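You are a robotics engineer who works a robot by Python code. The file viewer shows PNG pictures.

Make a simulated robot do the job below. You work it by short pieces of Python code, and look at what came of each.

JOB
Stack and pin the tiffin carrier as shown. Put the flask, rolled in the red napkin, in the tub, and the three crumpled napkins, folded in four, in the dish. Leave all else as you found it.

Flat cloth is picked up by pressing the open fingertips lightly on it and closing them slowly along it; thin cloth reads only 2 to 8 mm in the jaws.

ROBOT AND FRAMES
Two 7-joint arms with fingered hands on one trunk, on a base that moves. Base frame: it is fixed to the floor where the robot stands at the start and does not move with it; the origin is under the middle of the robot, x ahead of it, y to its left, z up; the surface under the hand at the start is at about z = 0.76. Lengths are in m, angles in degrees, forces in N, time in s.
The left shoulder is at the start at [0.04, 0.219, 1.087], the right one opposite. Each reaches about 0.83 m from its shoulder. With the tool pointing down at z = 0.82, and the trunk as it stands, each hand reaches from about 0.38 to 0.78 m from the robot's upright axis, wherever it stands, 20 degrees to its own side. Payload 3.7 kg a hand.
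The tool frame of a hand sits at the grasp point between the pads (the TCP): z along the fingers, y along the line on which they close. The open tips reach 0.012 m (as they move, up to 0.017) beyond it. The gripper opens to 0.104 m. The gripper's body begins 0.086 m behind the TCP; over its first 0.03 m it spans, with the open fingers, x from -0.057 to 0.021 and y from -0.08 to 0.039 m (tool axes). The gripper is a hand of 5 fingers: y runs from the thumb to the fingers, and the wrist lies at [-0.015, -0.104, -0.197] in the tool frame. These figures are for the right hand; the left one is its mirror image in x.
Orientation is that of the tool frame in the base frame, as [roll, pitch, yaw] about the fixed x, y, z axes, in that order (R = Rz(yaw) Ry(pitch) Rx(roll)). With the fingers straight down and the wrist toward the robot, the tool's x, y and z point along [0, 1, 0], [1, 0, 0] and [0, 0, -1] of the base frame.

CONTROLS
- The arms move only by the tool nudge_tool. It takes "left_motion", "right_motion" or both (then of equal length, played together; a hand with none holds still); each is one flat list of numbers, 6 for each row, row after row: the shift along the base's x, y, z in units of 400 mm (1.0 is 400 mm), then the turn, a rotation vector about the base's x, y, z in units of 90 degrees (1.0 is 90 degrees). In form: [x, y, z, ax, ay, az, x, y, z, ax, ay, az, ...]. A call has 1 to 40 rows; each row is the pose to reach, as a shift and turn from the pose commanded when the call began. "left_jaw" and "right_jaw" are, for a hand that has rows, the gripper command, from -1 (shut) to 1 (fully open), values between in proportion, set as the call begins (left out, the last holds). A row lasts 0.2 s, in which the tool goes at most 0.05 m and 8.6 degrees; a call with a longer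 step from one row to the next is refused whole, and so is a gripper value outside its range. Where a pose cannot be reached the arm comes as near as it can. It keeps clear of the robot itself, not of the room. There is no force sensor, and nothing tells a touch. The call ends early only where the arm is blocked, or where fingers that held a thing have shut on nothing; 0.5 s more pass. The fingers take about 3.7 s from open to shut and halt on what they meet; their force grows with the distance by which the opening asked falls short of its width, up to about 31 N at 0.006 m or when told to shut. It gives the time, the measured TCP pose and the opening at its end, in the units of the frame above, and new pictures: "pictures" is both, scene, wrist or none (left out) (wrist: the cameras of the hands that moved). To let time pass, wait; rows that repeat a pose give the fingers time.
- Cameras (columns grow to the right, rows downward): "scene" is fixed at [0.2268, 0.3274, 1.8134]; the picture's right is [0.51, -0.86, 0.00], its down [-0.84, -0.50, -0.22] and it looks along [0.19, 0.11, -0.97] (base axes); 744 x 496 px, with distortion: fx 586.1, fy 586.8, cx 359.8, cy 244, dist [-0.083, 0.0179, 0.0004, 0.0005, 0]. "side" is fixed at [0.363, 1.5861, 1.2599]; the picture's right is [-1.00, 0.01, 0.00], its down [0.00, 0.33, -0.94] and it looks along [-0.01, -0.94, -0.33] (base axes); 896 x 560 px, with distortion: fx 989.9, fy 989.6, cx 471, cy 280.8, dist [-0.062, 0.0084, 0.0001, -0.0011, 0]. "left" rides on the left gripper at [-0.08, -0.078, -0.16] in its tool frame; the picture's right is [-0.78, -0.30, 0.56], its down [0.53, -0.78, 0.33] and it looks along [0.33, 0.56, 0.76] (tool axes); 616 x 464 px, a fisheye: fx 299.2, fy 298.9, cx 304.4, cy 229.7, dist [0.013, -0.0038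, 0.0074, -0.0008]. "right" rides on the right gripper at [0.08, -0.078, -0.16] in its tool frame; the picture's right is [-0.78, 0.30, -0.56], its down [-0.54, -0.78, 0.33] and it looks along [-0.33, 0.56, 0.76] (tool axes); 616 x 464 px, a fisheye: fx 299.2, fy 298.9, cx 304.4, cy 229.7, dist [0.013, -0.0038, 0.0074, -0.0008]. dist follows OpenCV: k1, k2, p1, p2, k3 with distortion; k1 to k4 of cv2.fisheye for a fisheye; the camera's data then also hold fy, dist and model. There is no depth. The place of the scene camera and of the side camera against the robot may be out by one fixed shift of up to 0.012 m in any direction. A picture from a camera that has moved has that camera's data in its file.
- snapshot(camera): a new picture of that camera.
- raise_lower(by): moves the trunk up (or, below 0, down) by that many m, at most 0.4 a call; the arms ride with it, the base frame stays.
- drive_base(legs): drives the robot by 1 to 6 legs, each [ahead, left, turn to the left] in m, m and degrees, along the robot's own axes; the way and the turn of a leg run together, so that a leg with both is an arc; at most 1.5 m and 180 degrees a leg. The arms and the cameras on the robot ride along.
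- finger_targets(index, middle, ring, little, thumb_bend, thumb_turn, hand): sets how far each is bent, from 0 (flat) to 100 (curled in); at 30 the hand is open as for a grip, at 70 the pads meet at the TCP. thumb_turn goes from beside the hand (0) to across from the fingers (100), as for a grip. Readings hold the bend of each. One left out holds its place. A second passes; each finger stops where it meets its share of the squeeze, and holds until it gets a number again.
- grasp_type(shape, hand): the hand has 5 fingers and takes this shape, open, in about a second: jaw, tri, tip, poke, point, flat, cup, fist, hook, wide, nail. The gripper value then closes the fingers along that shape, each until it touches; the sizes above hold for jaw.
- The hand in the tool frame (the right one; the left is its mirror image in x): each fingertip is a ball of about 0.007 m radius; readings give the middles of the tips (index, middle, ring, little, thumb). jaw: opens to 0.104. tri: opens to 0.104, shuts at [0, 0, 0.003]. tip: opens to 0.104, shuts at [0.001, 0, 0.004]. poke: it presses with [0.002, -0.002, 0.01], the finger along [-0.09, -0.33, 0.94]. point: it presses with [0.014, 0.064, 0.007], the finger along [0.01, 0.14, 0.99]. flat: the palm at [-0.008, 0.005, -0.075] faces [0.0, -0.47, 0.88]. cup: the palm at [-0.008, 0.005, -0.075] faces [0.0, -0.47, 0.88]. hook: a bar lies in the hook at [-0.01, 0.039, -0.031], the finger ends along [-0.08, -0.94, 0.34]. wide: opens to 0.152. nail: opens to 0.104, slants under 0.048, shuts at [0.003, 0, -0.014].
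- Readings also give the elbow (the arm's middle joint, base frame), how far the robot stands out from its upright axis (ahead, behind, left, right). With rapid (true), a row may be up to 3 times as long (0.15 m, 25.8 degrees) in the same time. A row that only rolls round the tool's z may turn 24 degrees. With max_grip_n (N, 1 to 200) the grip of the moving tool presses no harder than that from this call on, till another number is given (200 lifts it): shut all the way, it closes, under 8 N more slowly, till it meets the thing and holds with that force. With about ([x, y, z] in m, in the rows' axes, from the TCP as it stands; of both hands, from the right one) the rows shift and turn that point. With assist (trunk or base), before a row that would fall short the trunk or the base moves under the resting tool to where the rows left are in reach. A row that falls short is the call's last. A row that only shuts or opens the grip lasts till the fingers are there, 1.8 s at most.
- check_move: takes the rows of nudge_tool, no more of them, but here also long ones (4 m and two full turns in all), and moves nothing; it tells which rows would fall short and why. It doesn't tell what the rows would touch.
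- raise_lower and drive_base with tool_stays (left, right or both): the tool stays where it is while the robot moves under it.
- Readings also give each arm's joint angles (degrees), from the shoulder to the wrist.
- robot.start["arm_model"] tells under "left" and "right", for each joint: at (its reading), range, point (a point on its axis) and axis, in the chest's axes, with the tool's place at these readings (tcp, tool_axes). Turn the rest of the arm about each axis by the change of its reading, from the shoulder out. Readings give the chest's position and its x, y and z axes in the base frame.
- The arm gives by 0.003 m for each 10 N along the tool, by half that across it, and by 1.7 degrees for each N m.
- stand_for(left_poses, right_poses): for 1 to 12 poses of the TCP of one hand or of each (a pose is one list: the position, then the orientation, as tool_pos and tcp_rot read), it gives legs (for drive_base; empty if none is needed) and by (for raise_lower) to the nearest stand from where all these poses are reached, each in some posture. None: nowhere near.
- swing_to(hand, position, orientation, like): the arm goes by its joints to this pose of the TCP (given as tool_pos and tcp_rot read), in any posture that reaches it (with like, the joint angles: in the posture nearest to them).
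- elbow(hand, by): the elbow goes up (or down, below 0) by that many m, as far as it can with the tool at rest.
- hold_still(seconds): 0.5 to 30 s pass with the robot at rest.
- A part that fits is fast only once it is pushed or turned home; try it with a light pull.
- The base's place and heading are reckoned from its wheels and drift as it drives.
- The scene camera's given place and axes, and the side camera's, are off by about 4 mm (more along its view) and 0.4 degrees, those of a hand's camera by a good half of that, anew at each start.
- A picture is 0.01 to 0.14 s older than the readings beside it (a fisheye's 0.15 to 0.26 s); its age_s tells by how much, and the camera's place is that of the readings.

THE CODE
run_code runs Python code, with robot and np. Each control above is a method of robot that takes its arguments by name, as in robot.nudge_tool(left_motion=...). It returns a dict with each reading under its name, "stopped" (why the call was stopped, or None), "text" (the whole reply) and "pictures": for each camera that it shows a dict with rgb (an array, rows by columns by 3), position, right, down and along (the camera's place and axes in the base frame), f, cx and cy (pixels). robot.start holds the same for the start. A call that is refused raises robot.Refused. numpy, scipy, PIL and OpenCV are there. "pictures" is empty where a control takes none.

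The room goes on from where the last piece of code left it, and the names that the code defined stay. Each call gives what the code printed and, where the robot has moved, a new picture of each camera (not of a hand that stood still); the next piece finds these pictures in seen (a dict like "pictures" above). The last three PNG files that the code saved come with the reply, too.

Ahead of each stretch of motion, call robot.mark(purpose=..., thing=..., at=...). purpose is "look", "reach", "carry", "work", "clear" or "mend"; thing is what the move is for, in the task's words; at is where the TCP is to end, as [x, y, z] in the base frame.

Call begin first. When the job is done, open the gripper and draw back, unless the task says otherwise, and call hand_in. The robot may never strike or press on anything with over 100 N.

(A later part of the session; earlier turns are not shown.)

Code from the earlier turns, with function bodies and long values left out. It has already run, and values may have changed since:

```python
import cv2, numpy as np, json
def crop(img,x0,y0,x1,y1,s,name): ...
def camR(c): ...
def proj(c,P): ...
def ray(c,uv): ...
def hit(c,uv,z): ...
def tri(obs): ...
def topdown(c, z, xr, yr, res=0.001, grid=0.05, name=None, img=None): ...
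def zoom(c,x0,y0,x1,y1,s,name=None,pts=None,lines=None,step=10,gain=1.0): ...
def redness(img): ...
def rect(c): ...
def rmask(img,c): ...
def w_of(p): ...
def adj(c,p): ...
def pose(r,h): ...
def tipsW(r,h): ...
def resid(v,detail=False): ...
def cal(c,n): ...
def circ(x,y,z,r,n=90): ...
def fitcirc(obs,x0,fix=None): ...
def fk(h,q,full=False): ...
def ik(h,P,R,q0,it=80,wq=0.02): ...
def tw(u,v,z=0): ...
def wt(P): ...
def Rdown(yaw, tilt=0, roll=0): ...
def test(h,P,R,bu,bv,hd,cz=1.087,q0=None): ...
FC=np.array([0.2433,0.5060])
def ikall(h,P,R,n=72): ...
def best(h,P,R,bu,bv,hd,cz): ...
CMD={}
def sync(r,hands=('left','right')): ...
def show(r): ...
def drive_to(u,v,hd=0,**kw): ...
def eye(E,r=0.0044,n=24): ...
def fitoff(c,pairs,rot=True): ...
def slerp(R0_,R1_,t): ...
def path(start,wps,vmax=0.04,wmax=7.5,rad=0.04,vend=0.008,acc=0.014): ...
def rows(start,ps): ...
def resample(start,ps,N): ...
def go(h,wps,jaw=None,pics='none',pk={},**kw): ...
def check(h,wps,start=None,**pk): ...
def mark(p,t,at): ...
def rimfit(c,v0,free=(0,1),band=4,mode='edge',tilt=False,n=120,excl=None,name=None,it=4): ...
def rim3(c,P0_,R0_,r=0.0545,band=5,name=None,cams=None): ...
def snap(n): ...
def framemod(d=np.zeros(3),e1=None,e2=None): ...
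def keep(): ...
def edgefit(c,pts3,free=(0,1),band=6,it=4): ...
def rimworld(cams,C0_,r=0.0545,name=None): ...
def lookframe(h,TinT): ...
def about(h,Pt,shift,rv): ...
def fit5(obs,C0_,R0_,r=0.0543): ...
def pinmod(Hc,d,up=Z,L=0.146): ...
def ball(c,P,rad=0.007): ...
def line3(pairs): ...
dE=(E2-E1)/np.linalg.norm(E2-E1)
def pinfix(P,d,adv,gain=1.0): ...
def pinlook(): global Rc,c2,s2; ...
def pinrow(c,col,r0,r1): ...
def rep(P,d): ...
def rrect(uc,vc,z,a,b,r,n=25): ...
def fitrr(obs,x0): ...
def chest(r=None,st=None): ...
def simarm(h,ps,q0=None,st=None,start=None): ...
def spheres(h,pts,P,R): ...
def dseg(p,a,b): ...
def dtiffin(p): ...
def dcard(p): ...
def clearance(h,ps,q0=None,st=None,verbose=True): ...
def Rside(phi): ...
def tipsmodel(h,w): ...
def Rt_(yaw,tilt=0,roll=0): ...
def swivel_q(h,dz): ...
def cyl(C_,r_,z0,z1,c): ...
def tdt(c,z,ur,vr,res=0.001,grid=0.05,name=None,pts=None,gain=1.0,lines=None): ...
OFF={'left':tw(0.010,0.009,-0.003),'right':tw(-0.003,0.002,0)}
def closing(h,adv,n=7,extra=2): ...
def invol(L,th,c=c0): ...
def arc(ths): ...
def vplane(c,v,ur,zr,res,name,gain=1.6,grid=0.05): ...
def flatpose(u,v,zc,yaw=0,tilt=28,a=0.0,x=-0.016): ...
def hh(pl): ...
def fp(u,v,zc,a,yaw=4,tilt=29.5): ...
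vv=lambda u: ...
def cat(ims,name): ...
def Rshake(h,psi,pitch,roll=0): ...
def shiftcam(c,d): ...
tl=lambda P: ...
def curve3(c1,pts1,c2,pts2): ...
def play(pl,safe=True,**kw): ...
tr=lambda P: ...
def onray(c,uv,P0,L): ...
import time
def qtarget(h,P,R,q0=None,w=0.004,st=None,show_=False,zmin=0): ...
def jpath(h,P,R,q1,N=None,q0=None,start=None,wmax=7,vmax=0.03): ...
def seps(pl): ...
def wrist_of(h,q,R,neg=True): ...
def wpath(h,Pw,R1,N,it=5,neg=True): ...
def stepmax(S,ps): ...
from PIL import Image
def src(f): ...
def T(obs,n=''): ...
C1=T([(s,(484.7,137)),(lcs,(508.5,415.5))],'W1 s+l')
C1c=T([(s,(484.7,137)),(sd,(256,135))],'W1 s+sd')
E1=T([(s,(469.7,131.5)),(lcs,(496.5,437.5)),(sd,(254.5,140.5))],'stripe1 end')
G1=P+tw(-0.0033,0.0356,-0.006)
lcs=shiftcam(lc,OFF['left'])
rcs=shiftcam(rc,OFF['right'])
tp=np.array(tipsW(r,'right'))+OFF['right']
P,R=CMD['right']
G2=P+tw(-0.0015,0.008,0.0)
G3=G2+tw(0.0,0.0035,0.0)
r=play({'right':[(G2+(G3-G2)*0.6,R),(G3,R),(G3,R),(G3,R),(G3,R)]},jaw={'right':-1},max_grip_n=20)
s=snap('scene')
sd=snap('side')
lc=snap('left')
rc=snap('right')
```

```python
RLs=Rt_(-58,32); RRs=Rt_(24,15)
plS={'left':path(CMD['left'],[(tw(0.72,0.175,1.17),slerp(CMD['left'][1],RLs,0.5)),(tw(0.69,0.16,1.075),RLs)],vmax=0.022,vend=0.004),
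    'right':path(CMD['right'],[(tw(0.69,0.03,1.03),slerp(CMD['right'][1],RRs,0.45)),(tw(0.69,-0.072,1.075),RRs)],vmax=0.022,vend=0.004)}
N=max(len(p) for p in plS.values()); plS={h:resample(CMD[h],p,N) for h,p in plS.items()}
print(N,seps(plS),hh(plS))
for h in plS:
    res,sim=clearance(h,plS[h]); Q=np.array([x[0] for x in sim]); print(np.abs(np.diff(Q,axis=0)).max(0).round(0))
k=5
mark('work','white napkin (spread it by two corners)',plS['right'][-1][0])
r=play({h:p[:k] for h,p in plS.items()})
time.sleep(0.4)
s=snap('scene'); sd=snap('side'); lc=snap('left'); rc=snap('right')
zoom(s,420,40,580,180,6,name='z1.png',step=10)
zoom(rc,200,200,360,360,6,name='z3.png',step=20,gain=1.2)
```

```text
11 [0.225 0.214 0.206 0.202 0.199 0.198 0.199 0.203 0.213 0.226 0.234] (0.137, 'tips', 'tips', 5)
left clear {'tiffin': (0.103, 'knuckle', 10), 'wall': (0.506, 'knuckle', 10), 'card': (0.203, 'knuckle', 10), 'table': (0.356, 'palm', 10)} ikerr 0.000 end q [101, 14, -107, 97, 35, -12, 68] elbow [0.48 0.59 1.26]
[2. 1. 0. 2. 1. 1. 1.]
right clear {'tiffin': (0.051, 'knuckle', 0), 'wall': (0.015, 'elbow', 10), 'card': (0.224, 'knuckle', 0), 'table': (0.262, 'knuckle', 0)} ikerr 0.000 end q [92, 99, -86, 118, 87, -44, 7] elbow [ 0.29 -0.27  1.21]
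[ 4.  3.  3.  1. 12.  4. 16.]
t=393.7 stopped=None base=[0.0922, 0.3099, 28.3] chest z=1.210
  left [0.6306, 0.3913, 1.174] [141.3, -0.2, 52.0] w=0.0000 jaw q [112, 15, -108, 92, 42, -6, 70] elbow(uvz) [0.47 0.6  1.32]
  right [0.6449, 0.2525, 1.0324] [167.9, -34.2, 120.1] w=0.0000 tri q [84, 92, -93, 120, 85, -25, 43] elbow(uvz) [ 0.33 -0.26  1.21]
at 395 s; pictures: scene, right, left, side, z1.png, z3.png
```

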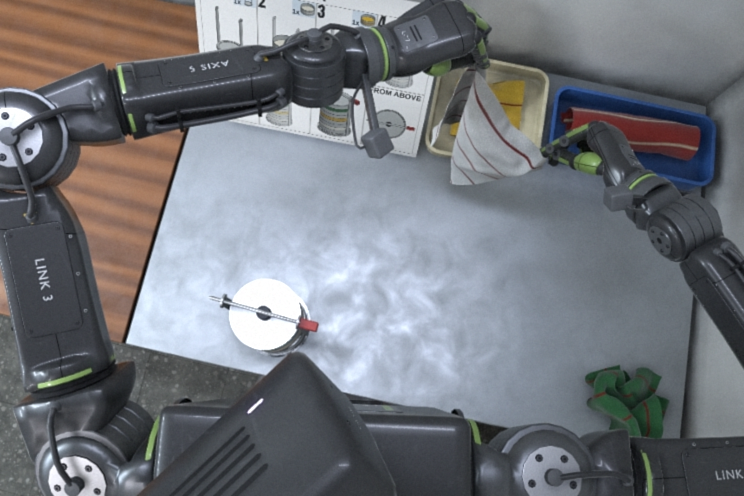

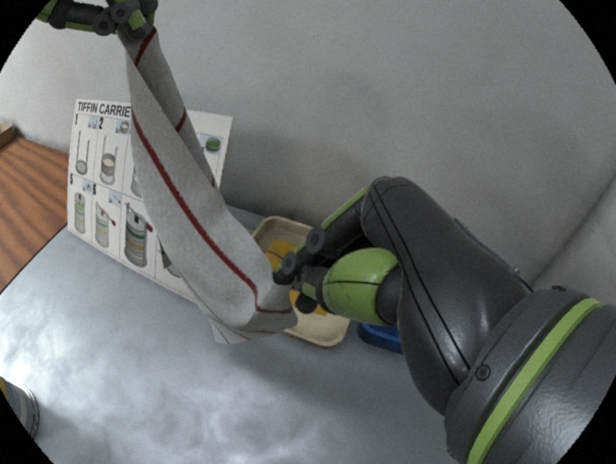

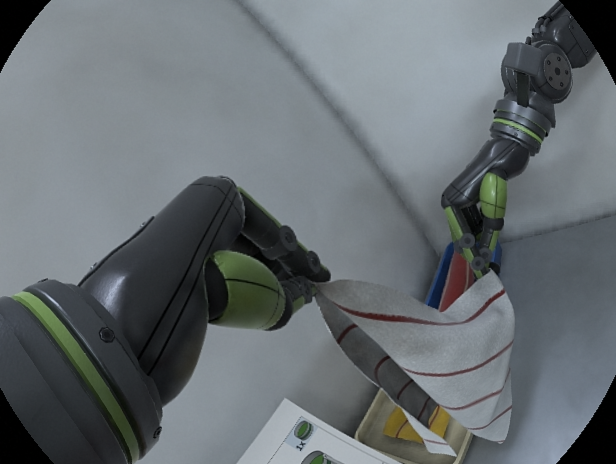

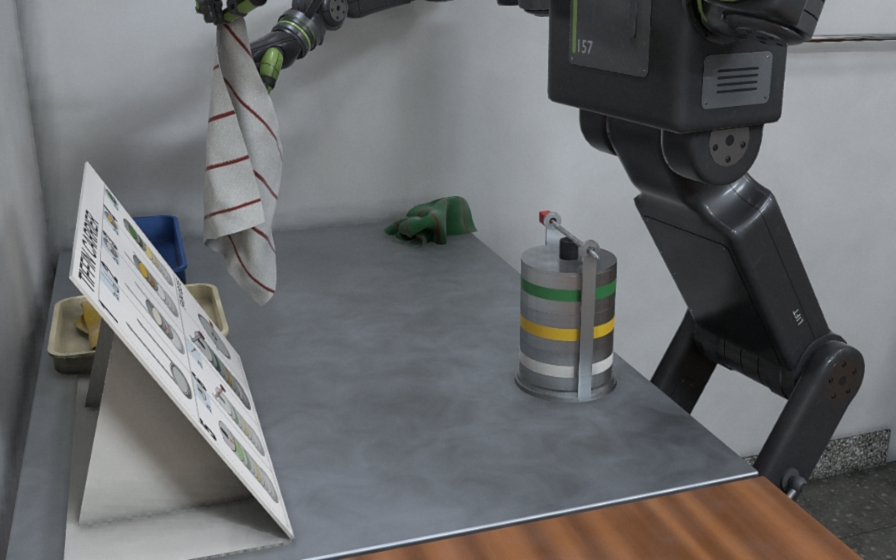

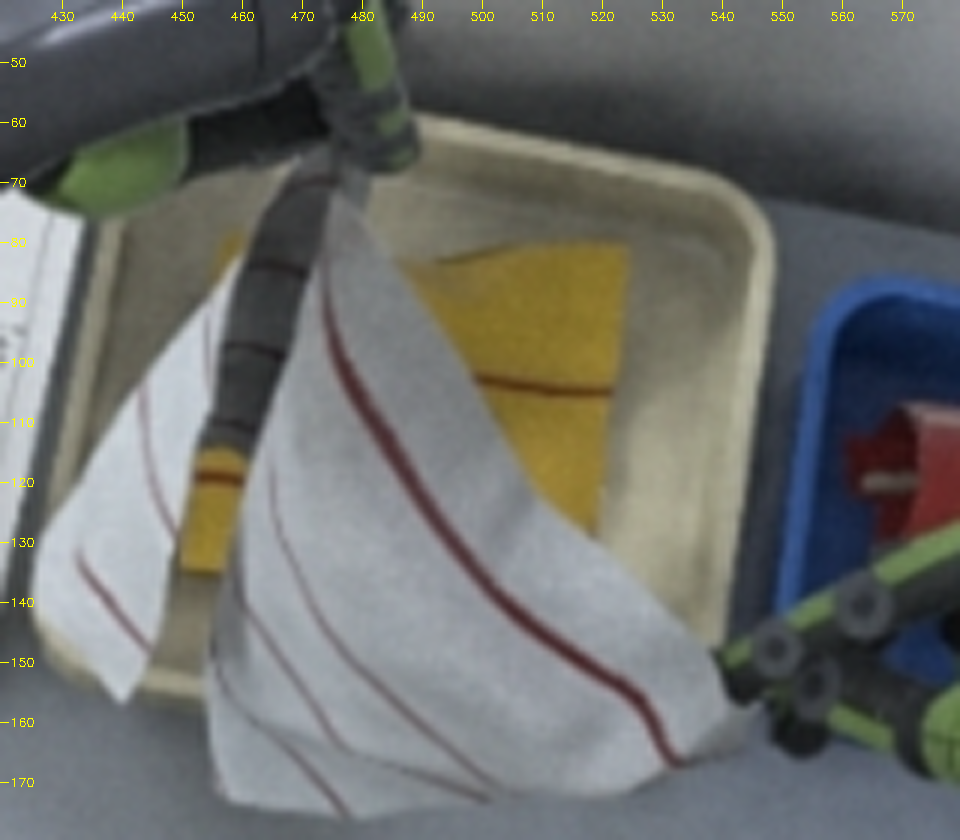

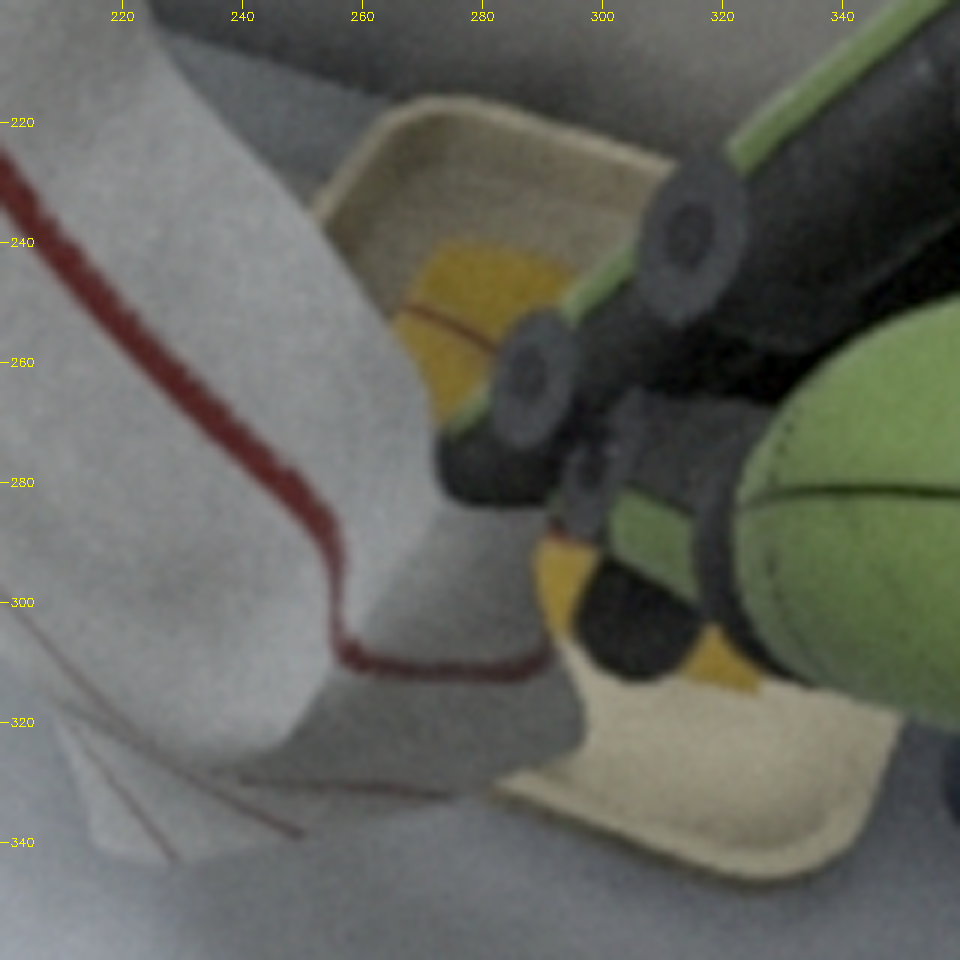

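```python
print(r['text'])
for h in ('left','right'):
    P,R=pose(r,h); print(h,np.round((np.array(tipsW(r,h))-P)@R,4))
zoom(lc,430,200,530,320,8,name='z2.png',step=10,gain=1.2)
```

```text
time_s: 393.7
left_tool_pos: [0.6306, 0.3913, 1.174]
left_tcp_rot: [141.3, -0.2, 52.0]
left_grip_width: 0.0
left_shape: jaw
left_bend: [70.0, 71.0, 72.0, 72.0, 71.0, 100.0]
left_fingertips: [[-0.0081, 0.0029, 0.0044], [0.0129, 0.0001, 0.0044], [0.028, 0.0001, -0.0002], [0.0427, 0.002, -0.0119], [0.002, 0.001, 0.0008]]
left_joint angles: [111.5, 15.1, -108.0, 92.5, 41.7, -5.6, 70.0]
left_elbow: [0.253, 0.714, 1.319]
right_tool_pos: [0.6449, 0.2525, 1.0324]
right_tcp_rot: [167.9, -34.2, 120.1]
right_grip_width: 0.0
right_shape: tri
right_bend: [69.0, 73.0, 100.0, 100.0, 70.0, 100.0]
right_fingertips: [[0.0118, 0.0033, 0.0045], [-0.0102, -0.003, 0.002], [-0.0248, -0.0042, -0.0661], [-0.0363, -0.0055, -0.071], [0.0015, 0.0024, 0.0021]]
right_joint angles: [83.7, 92.2, -92.6, 119.7, 85.0, -24.9, 42.6]
right_elbow: [0.394, -0.1421, 1.2091]
left joints allow a turn about the tool's z of: [110.0, -180.0]
right joints allow a turn about the tool's z of: [150.0, 0.0]
trunk travel left (down, up): [-0.447, 0.024]
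robot x, y, heading: [0.0922, 0.3099, 28.3]
stands out: [0.57, 0.31, 0.35, 0.6]
chest position: [0.0996, 0.3062, 1.2101]
chest axes: [[0.8791, 0.4766, -0.002], [-0.4766, 0.8791, 0.0019], [0.0027, -0.0007, 1.0]]
left [[-0.0081  0.0029  0.0044]
 [ 0.0129  0.0001  0.0044]
 [ 0.028   0.0001 -0.0002]
 [ 0.0427  0.002  -0.0119]
 [ 0.002   0.001   0.0008]]
right [[ 0.0118  0.0033  0.0045]
 [-0.0102 -0.003   0.002 ]
 [-0.0248 -0.0042 -0.0661]
 [-0.0363 -0.0055 -0.071 ]
 [ 0.0015  0.0024  0.0021]]
at 395 s; pictures: z2.png
```

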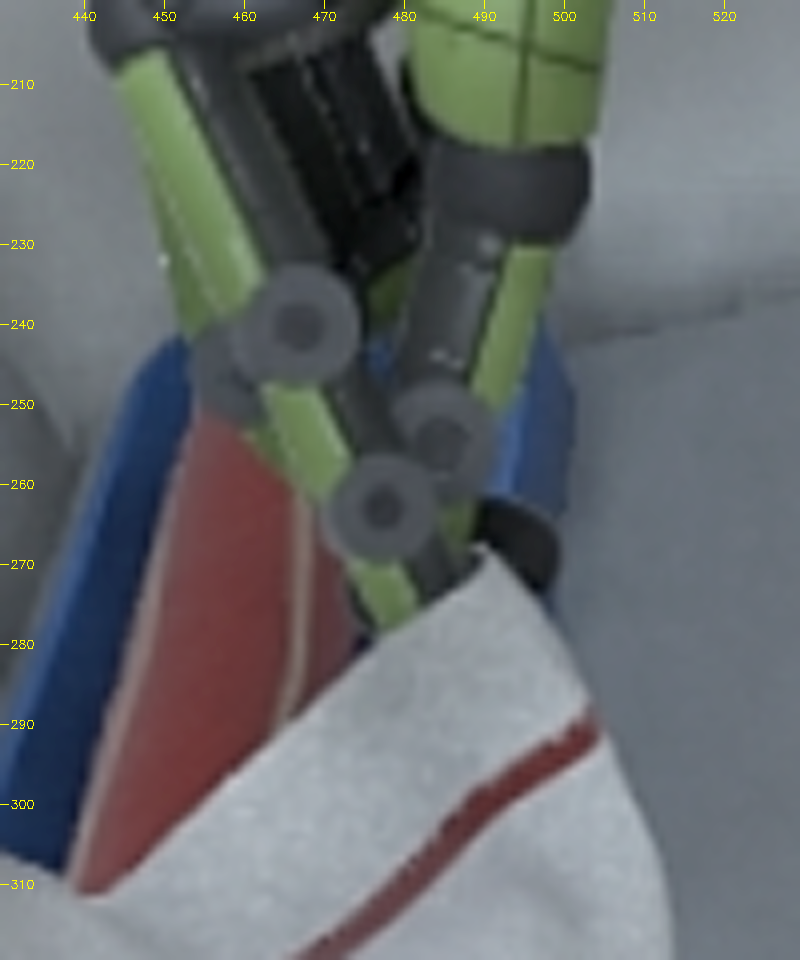

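```python
pl={'left':path(CMD['left'],[(tw(0.69,0.16,1.075),RLs)],vmax=0.018,vend=0.003),
    'right':path(CMD['right'],[(tw(0.69,-0.074,1.075),RRs)],vmax=0.018,vend=0.003)}
print(seps(pl))
r=play(pl)
time.sleep(1.5)
s=snap('scene'); sd=snap('side'); lc=snap('left'); rc=snap('right')
zoom(s,400,80,660,260,4,name='z1.png',step=20)
Image.fromarray(rc['rgb']).resize((1232,928)).save('z2.png')
Image.fromarray(lc['rgb']).resize((1232,928)).save('z3.png')
```

```text
[0.196 0.195 0.197 0.201 0.209 0.218 0.23  0.236]
t=400.2 stopped=None base=[0.0923, 0.3099, 28.3] chest z=1.210
  left [0.6048, 0.3688, 1.0746] [148.0, 0.2, 50.6] w=0.0000 jaw q [102, 13, -109, 97, 31, -12, 73] elbow(uvz) [0.48 0.59 1.27]
  right [0.6792, 0.147, 1.0746] [165.0, -0.3, 132.5] w=0.0000 tri q [96, 100, -90, 117, 88, -44, 5] elbow(uvz) [ 0.29 -0.26  1.21]
at 402 s; pictures: scene, right, left, side, z1.png, z2.png, z3.png
```

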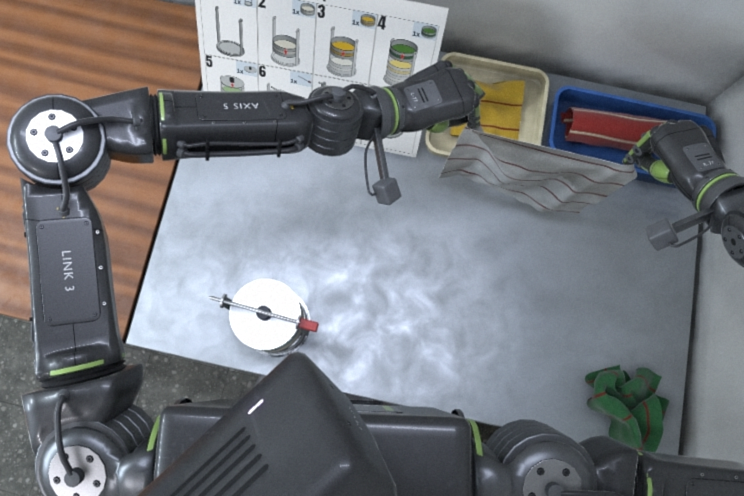

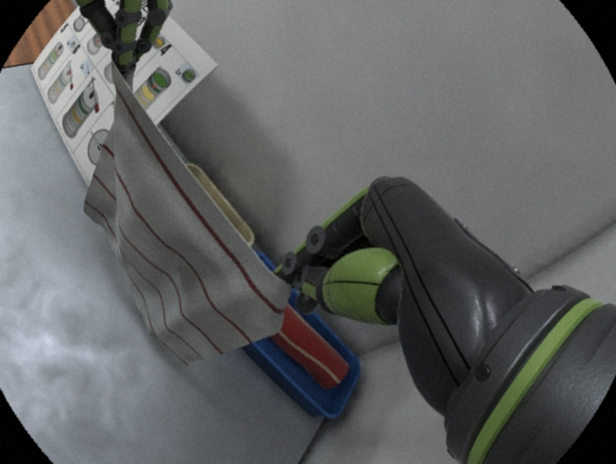

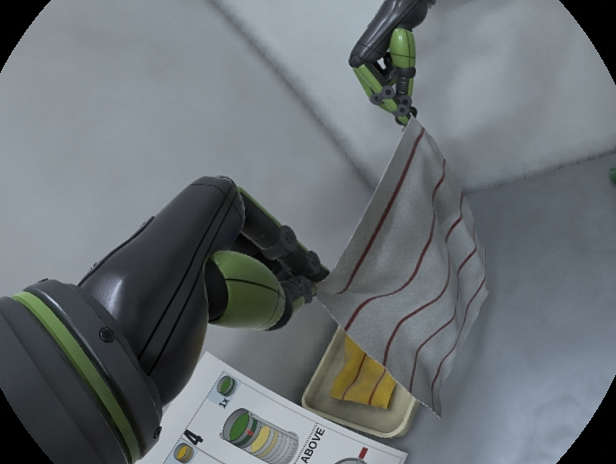

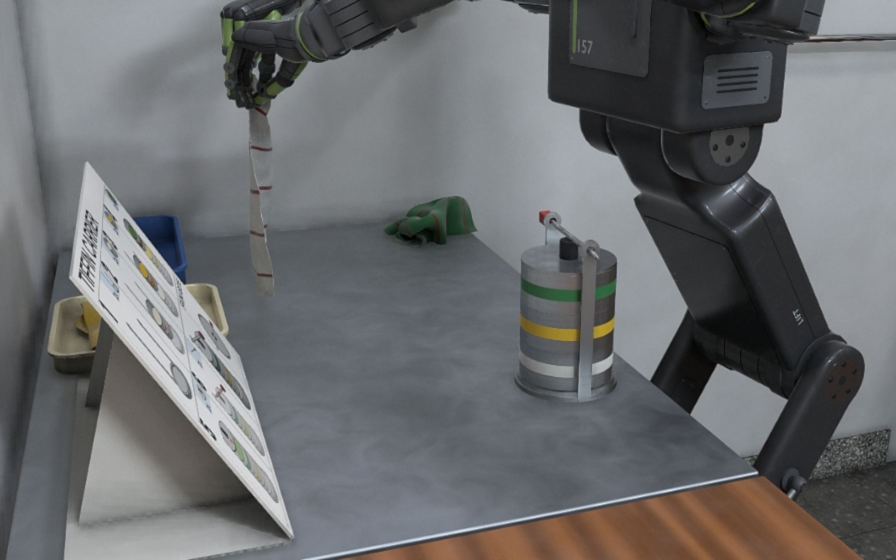

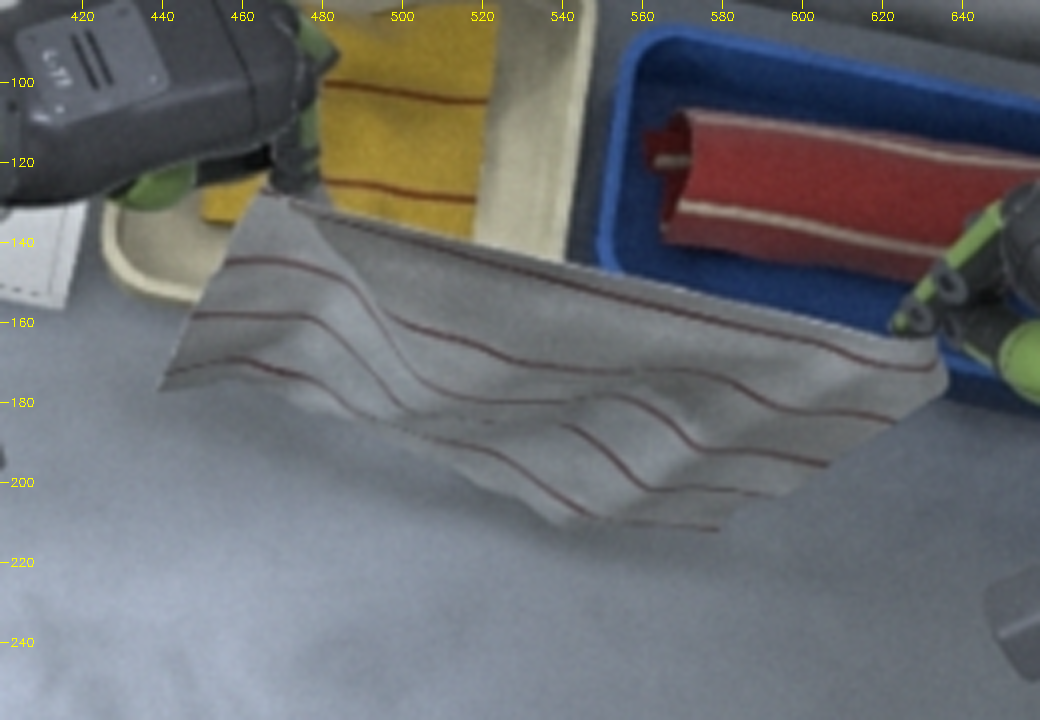

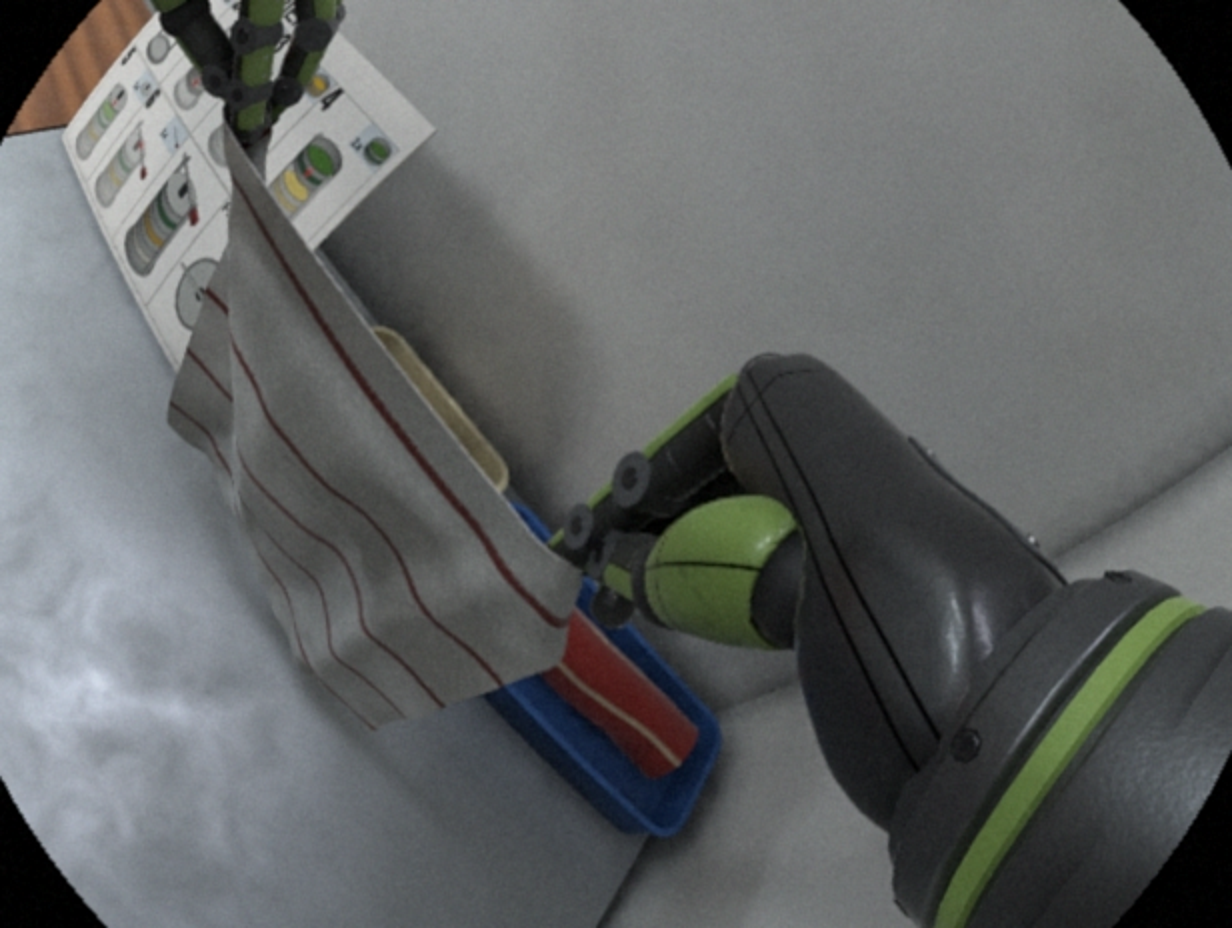

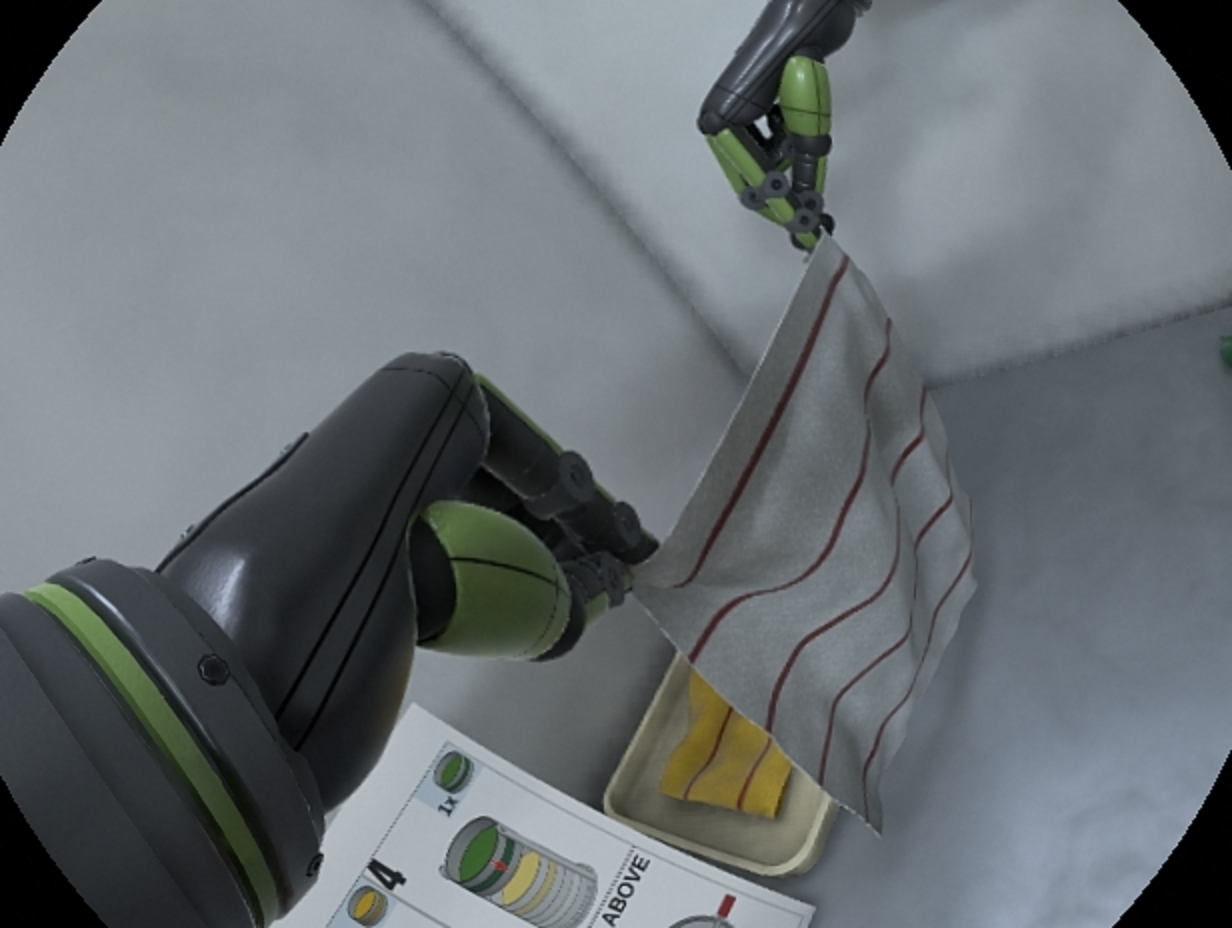

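```python
lcs=shiftcam(lc,OFF['left']); rcs=shiftcam(rc,OFF['right'])
BL=T([(s,(439,177.5)),(lcs,(440.5,417.5)),(rcs,(83.5,210))],'bottom left')
BR=T([(s,(578,213)),(rcs,(186,365))],'bottom right'); print(proj(sd,BR),proj(sd,BL),proj(lcs,BR))
TR=T([(s,(633,164)),(lcs,(412,116)),(rcs,(291,286))],'top right')
print('stripe ends right')
for a,b in (((634,170),(283,312)),((622.5,185),(250,343)),((606,195.5),(221.5,353.5)),((579,212),(187,364.5))): T([(s,a),(rcs,b)])
print('stripe ends left')
for a,b in (((455,145),(346,330)),((447,158.5),(384,366)),((441,172.5),(434,395))): T([(s,a),(lcs,b)])
print('top edge')
for P_,d in curve3(lcs,[(325,281),(335,268),(350,241),(370,200),(390,160),(404,130)],s,[(470,128),(490,133),(540,143),(590,154),(620,163),(633,164)]): print(wt(P_).round(4),round(d,1))
print(wt(CMD['left'][0]+OFF['left']),wt(CMD['right'][0]+OFF['right']))
```

```text
bottom left [0.6968 0.1711 0.8245] [[-0.4, 0.9], [-2.9, -0.9], [-1.0, 0.9]]
bottom right [ 0.6863 -0.086   0.8223] [[0.1, -0.3], [-0.3, 0.2]]
[256.5177 239.5345] [274.4918 293.5415] [482.1923 251.2247]
top right [ 0.6813 -0.0736  1.0692] [[-0.5, 0.7], [-3.3, -0.6], [-2.3, 3.8]]
stripe ends right
 [ 0.6841 -0.0854  1.0473] [[-0.2, 0.1], [0.3, 0.1]]
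 [ 0.684  -0.0949  0.9871] [[-0.2, 0.2], [0.5, -0.0]]
 [ 0.6841 -0.0919  0.9322] [[-0.2, 0.2], [0.4, -0.2]]
 [ 0.6864 -0.086   0.8271] [[0.0, -0.1], [-0.1, 0.1]]
stripe ends left
 [0.6729 0.1745 1.041 ] [[-1.9, -2.4], [6.1, -3.7]]
 [0.6686 0.1782 0.9968] [[-1.4, -2.1], [4.9, -2.5]]
 [0.6683 0.1742 0.9199] [[0.3, 2.1], [-3.9, 0.5]]
top edge
[0.6888 0.1555 1.0644] 0.1
[0.6899 0.1418 1.0614] 0.2
[0.6885 0.1168 1.0617] 0.2
[0.6889 0.0703 1.0619] 0.1
[0.6883 0.0092 1.0617] 0.1
[ 0.6829 -0.0434  1.0656] 0.1
[0.696 0.161 1.071] [ 0.686 -0.075  1.075]
at 402 s; pictures: none, as the robot has not moved
```

```python
vl,vr=0.147,-0.089
way=[(0.726,1.058),(0.730,1.036),(0.714,1.010),(0.668,0.972),(0.578,0.876)]
RLa=[Rt_(-57,28),Rt_(-56,24),Rt_(-55,21),Rt_(-54,16),Rt_(-52,8)]
RRa=[Rt_(22,13),Rt_(20,12),Rt_(19,10),Rt_(18,7),Rt_(16,3)]
pk=dict(vmax=0.014,vend=0.004,acc=0.004,rad=0.015)
pR=path(CMD['right'],[(tw(u,vr,z),R_) for (u,z),R_ in zip(way,RRa)],**pk)
pL=path(CMD['left'],[(tw(u-0.008,vl,z+0.002),R_) for (u,z),R_ in zip(way,RLa)],**pk)
pl={'left':pL,'right':pR}
print(len(pL),len(pR),seps(pl),hh(pl))
for h in pl: clearance(h,pl[h])
mark('work','white napkin (lay it down for the first fold)',pR[-1][0])
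r=play(pl)
time.sleep(0.3)
s=snap('scene'); sd=snap('side'); lc=snap('left'); rc=snap('right')
lcs=shiftcam(lc,OFF['left']); rcs=shiftcam(rc,OFF['right'])
tdt(s,0.761,(0.45,0.85),(-0.2,0.25),res=0.0005,name='z1.png')
zoom(sd,200,170,420,340,5,name='z2.png',step=20,gain=1.3)
```

```text
21 22 [0.236 0.236 0.237 0.238 0.238 0.238 0.238 0.238 0.238 0.238 0.238 0.238 0.238 0.238 0.238 0.238 0.238 0.238 0.238 0.238 0.238 0.238] (0.174, 'tips', 'tips', 1)
left clear {'tiffin': (0.008, 'knuckle', 11), 'wall': (0.468, 'knuckle', 20), 'card': (0.158, 'knuckle', 4), 'table': (0.169, 'knuckle', 20)} ikerr 0.000 end q [92, -1, -121, 104, 29, -37, 83] elbow [0.51 0.51 1.21]
right clear {'tiffin': (0.18, 'knuckle', 10), 'wall': (0.013, 'elbow', 13), 'card': (0.331, 'knuckle', 5), 'table': (0.166, 'knuckle', 21)} ikerr 0.000 end q [84, 106, -117, 127, 42, -28, 41] elbow [ 0.25 -0.27  1.21]
left {'tiffin': (0.008, 'knuckle', 11), 'wall': (0.468, 'knuckle', 20), 'card': (0.158, 'knuckle', 4), 'table': (0.169, 'knuckle', 20)}
Traceback (most recent call last):
  File "code201", line 12, in <module>
    r=play(pl)
  File "code130", line 7, in play
    if bad: print(h,res); raise RuntimeError('too close; nothing moved')
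                          ^^^^^^^^^^^^^^^^^^^^^^^^^^^^^^^^^^^^^^^^^^^^^^
RuntimeError: too close; nothing moved
at 402 s; pictures: none, as the robot has not moved
```

```python
E1=np.r_[FC[:2],0.94]-0.062*dE; E2=np.r_[FC[:2],0.94]+0.062*dE; print(wt(E1),wt(E2))
for h in pl: clearance(h,pl[h])
mark('work','white napkin (lay it down for the first fold)',pR[-1][0])
r=play(pl)
time.sleep(0.3)
s=snap('scene'); sd=snap('side'); lc=snap('left'); rc=snap('right')
lcs=shiftcam(lc,OFF['left']); rcs=shiftcam(rc,OFF['right'])
tdt(s,0.761,(0.45,0.85),(-0.2,0.25),res=0.0005,name='z1.png')
zoom(sd,200,170,420,340,5,name='z2.png',step=20,gain=1.3)
```

```text
[0.3867 0.3415 0.9401] [0.3945 0.4652 0.9399]
left clear {'tiffin': (0.115, 'wrist', 20), 'wall': (0.468, 'knuckle', 20), 'card': (0.158, 'knuckle', 4), 'table': (0.169, 'knuckle', 20)} ikerr 0.000 end q [92, -1, -121, 104, 29, -37, 83] elbow [0.51 0.51 1.21]
right clear {'tiffin': (0.344, 'cam', 21), 'wall': (0.013, 'elbow', 13), 'card': (0.331, 'knuckle', 5), 'table': (0.166, 'knuckle', 21)} ikerr 0.000 end q [84, 106, -117, 127, 42, -28, 41] elbow [ 0.25 -0.27  1.21]
t=406.8 stopped=None base=[0.0923, 0.3099, 28.3] chest z=1.210
  left [0.4957, 0.3192, 0.8779] [171.8, -0.1, 56.4] w=0.0000 jaw q [88, 0, -118, 103, 30, -39, 77] elbow(uvz) [0.5  0.52 1.19]
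  right [0.5772, 0.0972, 0.8752] [177.1, -0.1, 124.2] w=0.0000 tri q [82, 106, -116, 127, 42, -27, 41] elbow(uvz) [ 0.25 -0.27  1.21]
at 407 s; pictures: scene, right, left, side, z1.png, z2.png
```

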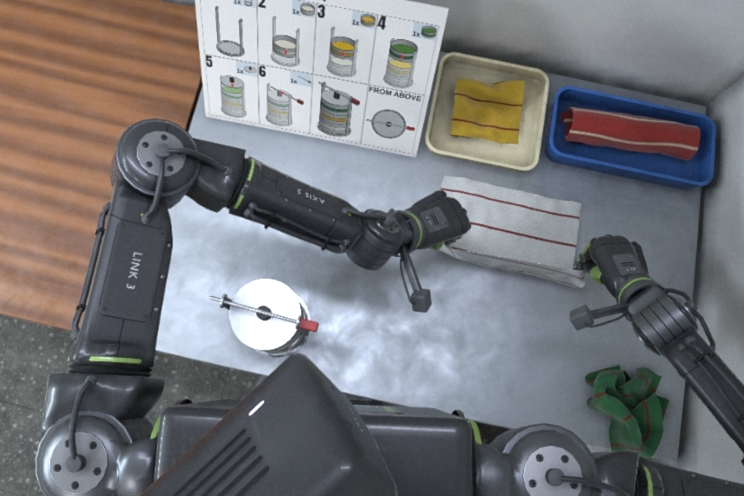

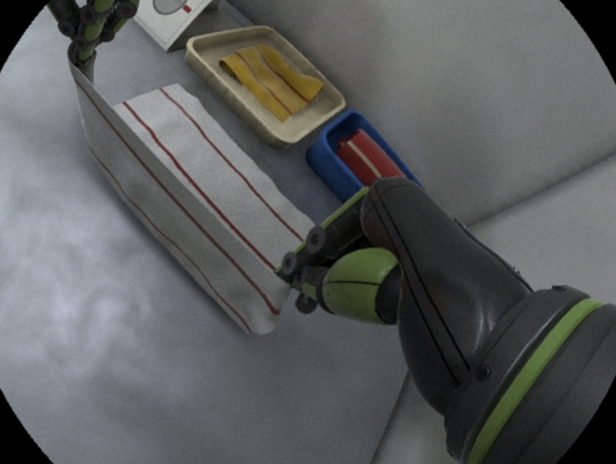

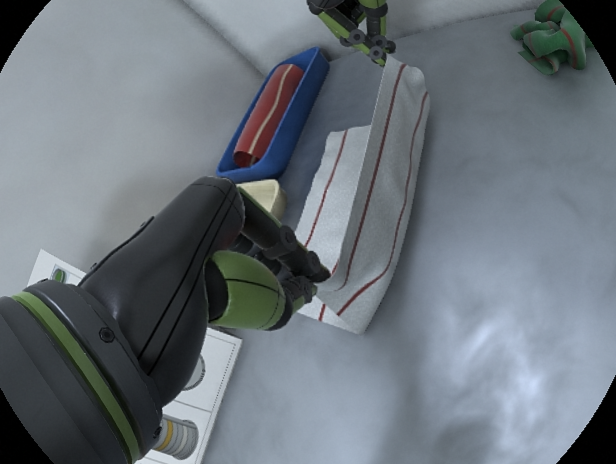

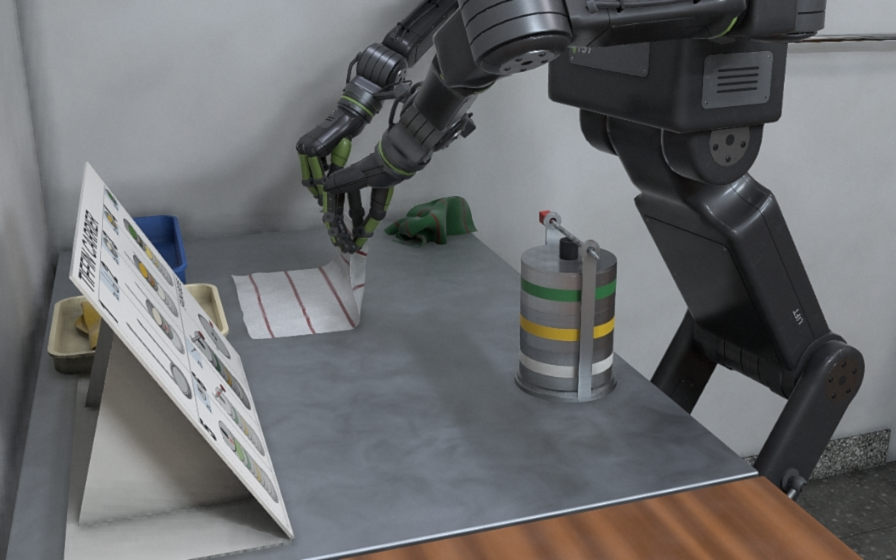

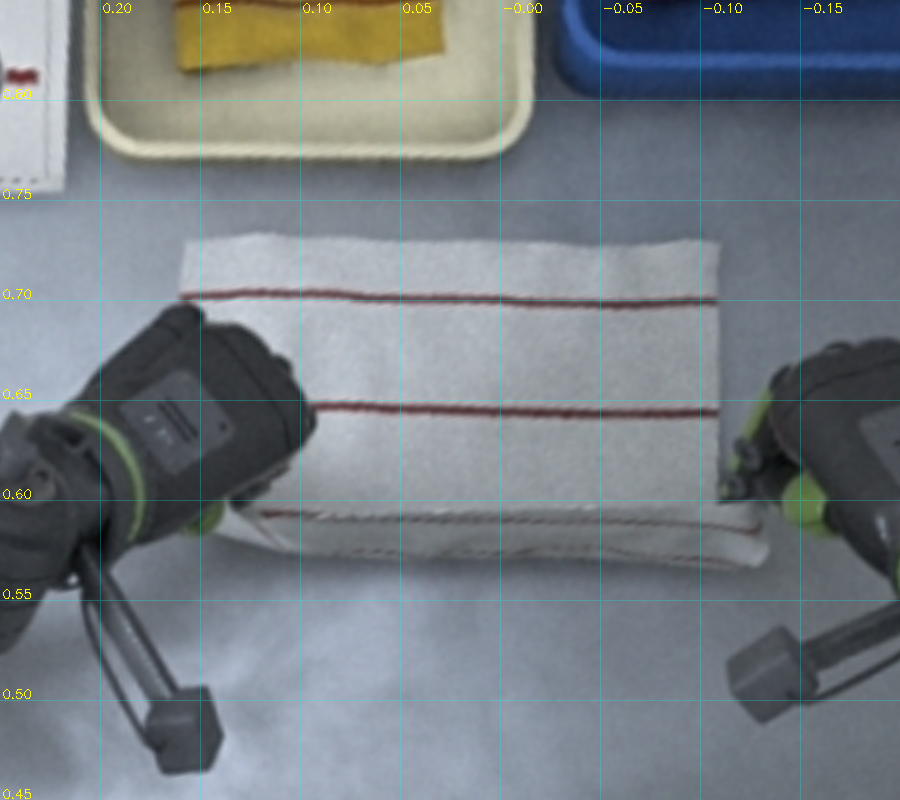

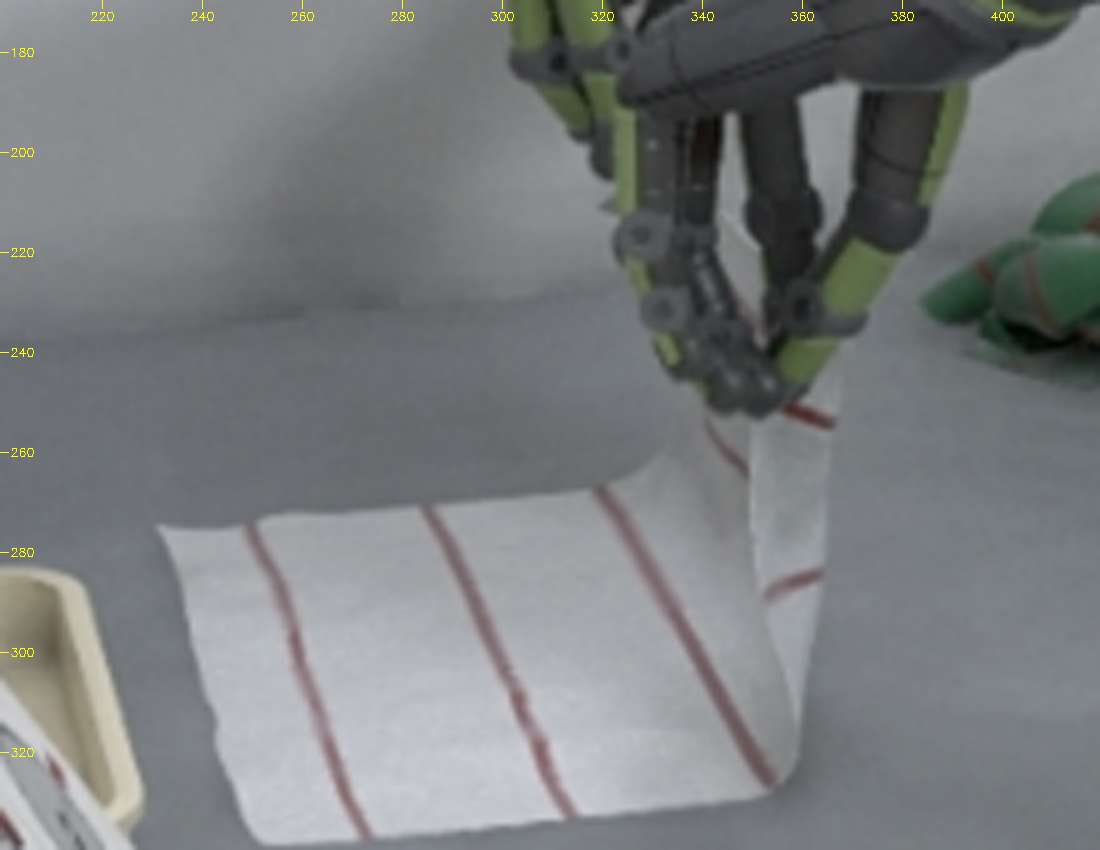

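```python
prof=[(0.35,0.866),(0.72,0.833),(0.96,0.796),(1,0.781)]
def foldpath(h,uend,v,Rend,dz=0):
    u0=wt(CMD[h][0])[0]; R0=CMD[h][1]
    return path(CMD[h],[(tw(u0+(uend-u0)*f,v,z+dz),slerp(R0,Rend,f)) for f,z in prof],vmax=0.014,vend=0.003,acc=0.004,rad=0.02)
pl={'left':foldpath('left',0.704,0.145,Rt_(-52,8),0.003),'right':foldpath('right',0.720,-0.092,Rt_(16,3))}
print(seps(pl))
mark('work','white napkin (first fold)',pl['right'][-1][0])
r=play(pl)
time.sleep(0.3)
s=snap('scene'); sd=snap('side'); lc=snap('left'); rc=snap('right')
tdt(s,0.763,(0.5,0.8),(-0.2,0.25),res=0.0005,name='z1.png')
zoom(sd,200,220,380,360,6,name='z2.png',step=20,gain=1.3)
```

```text
[0.238 0.239 0.239 0.239 0.239 0.239 0.239 0.239 0.239 0.239 0.239 0.239 0.239 0.239]
t=410.1 stopped=None base=[0.0922, 0.3099, 28.3] chest z=1.211
  left [0.6235, 0.3591, 0.784] [172.0, 0.2, 56.6] w=0.0000 jaw q [65, -6, -102, 57, 62, -25, 16] elbow(uvz) [0.48 0.48 1.08]
  right [0.7124, 0.14, 0.7802] [177.2, -0.1, 124.3] w=0.0000 tri q [74, 74, -118, 90, 37, -12, 58] elbow(uvz) [ 0.42 -0.23  1.17]
at 410 s; pictures: scene, right, left, side, z1.png, z2.png
```

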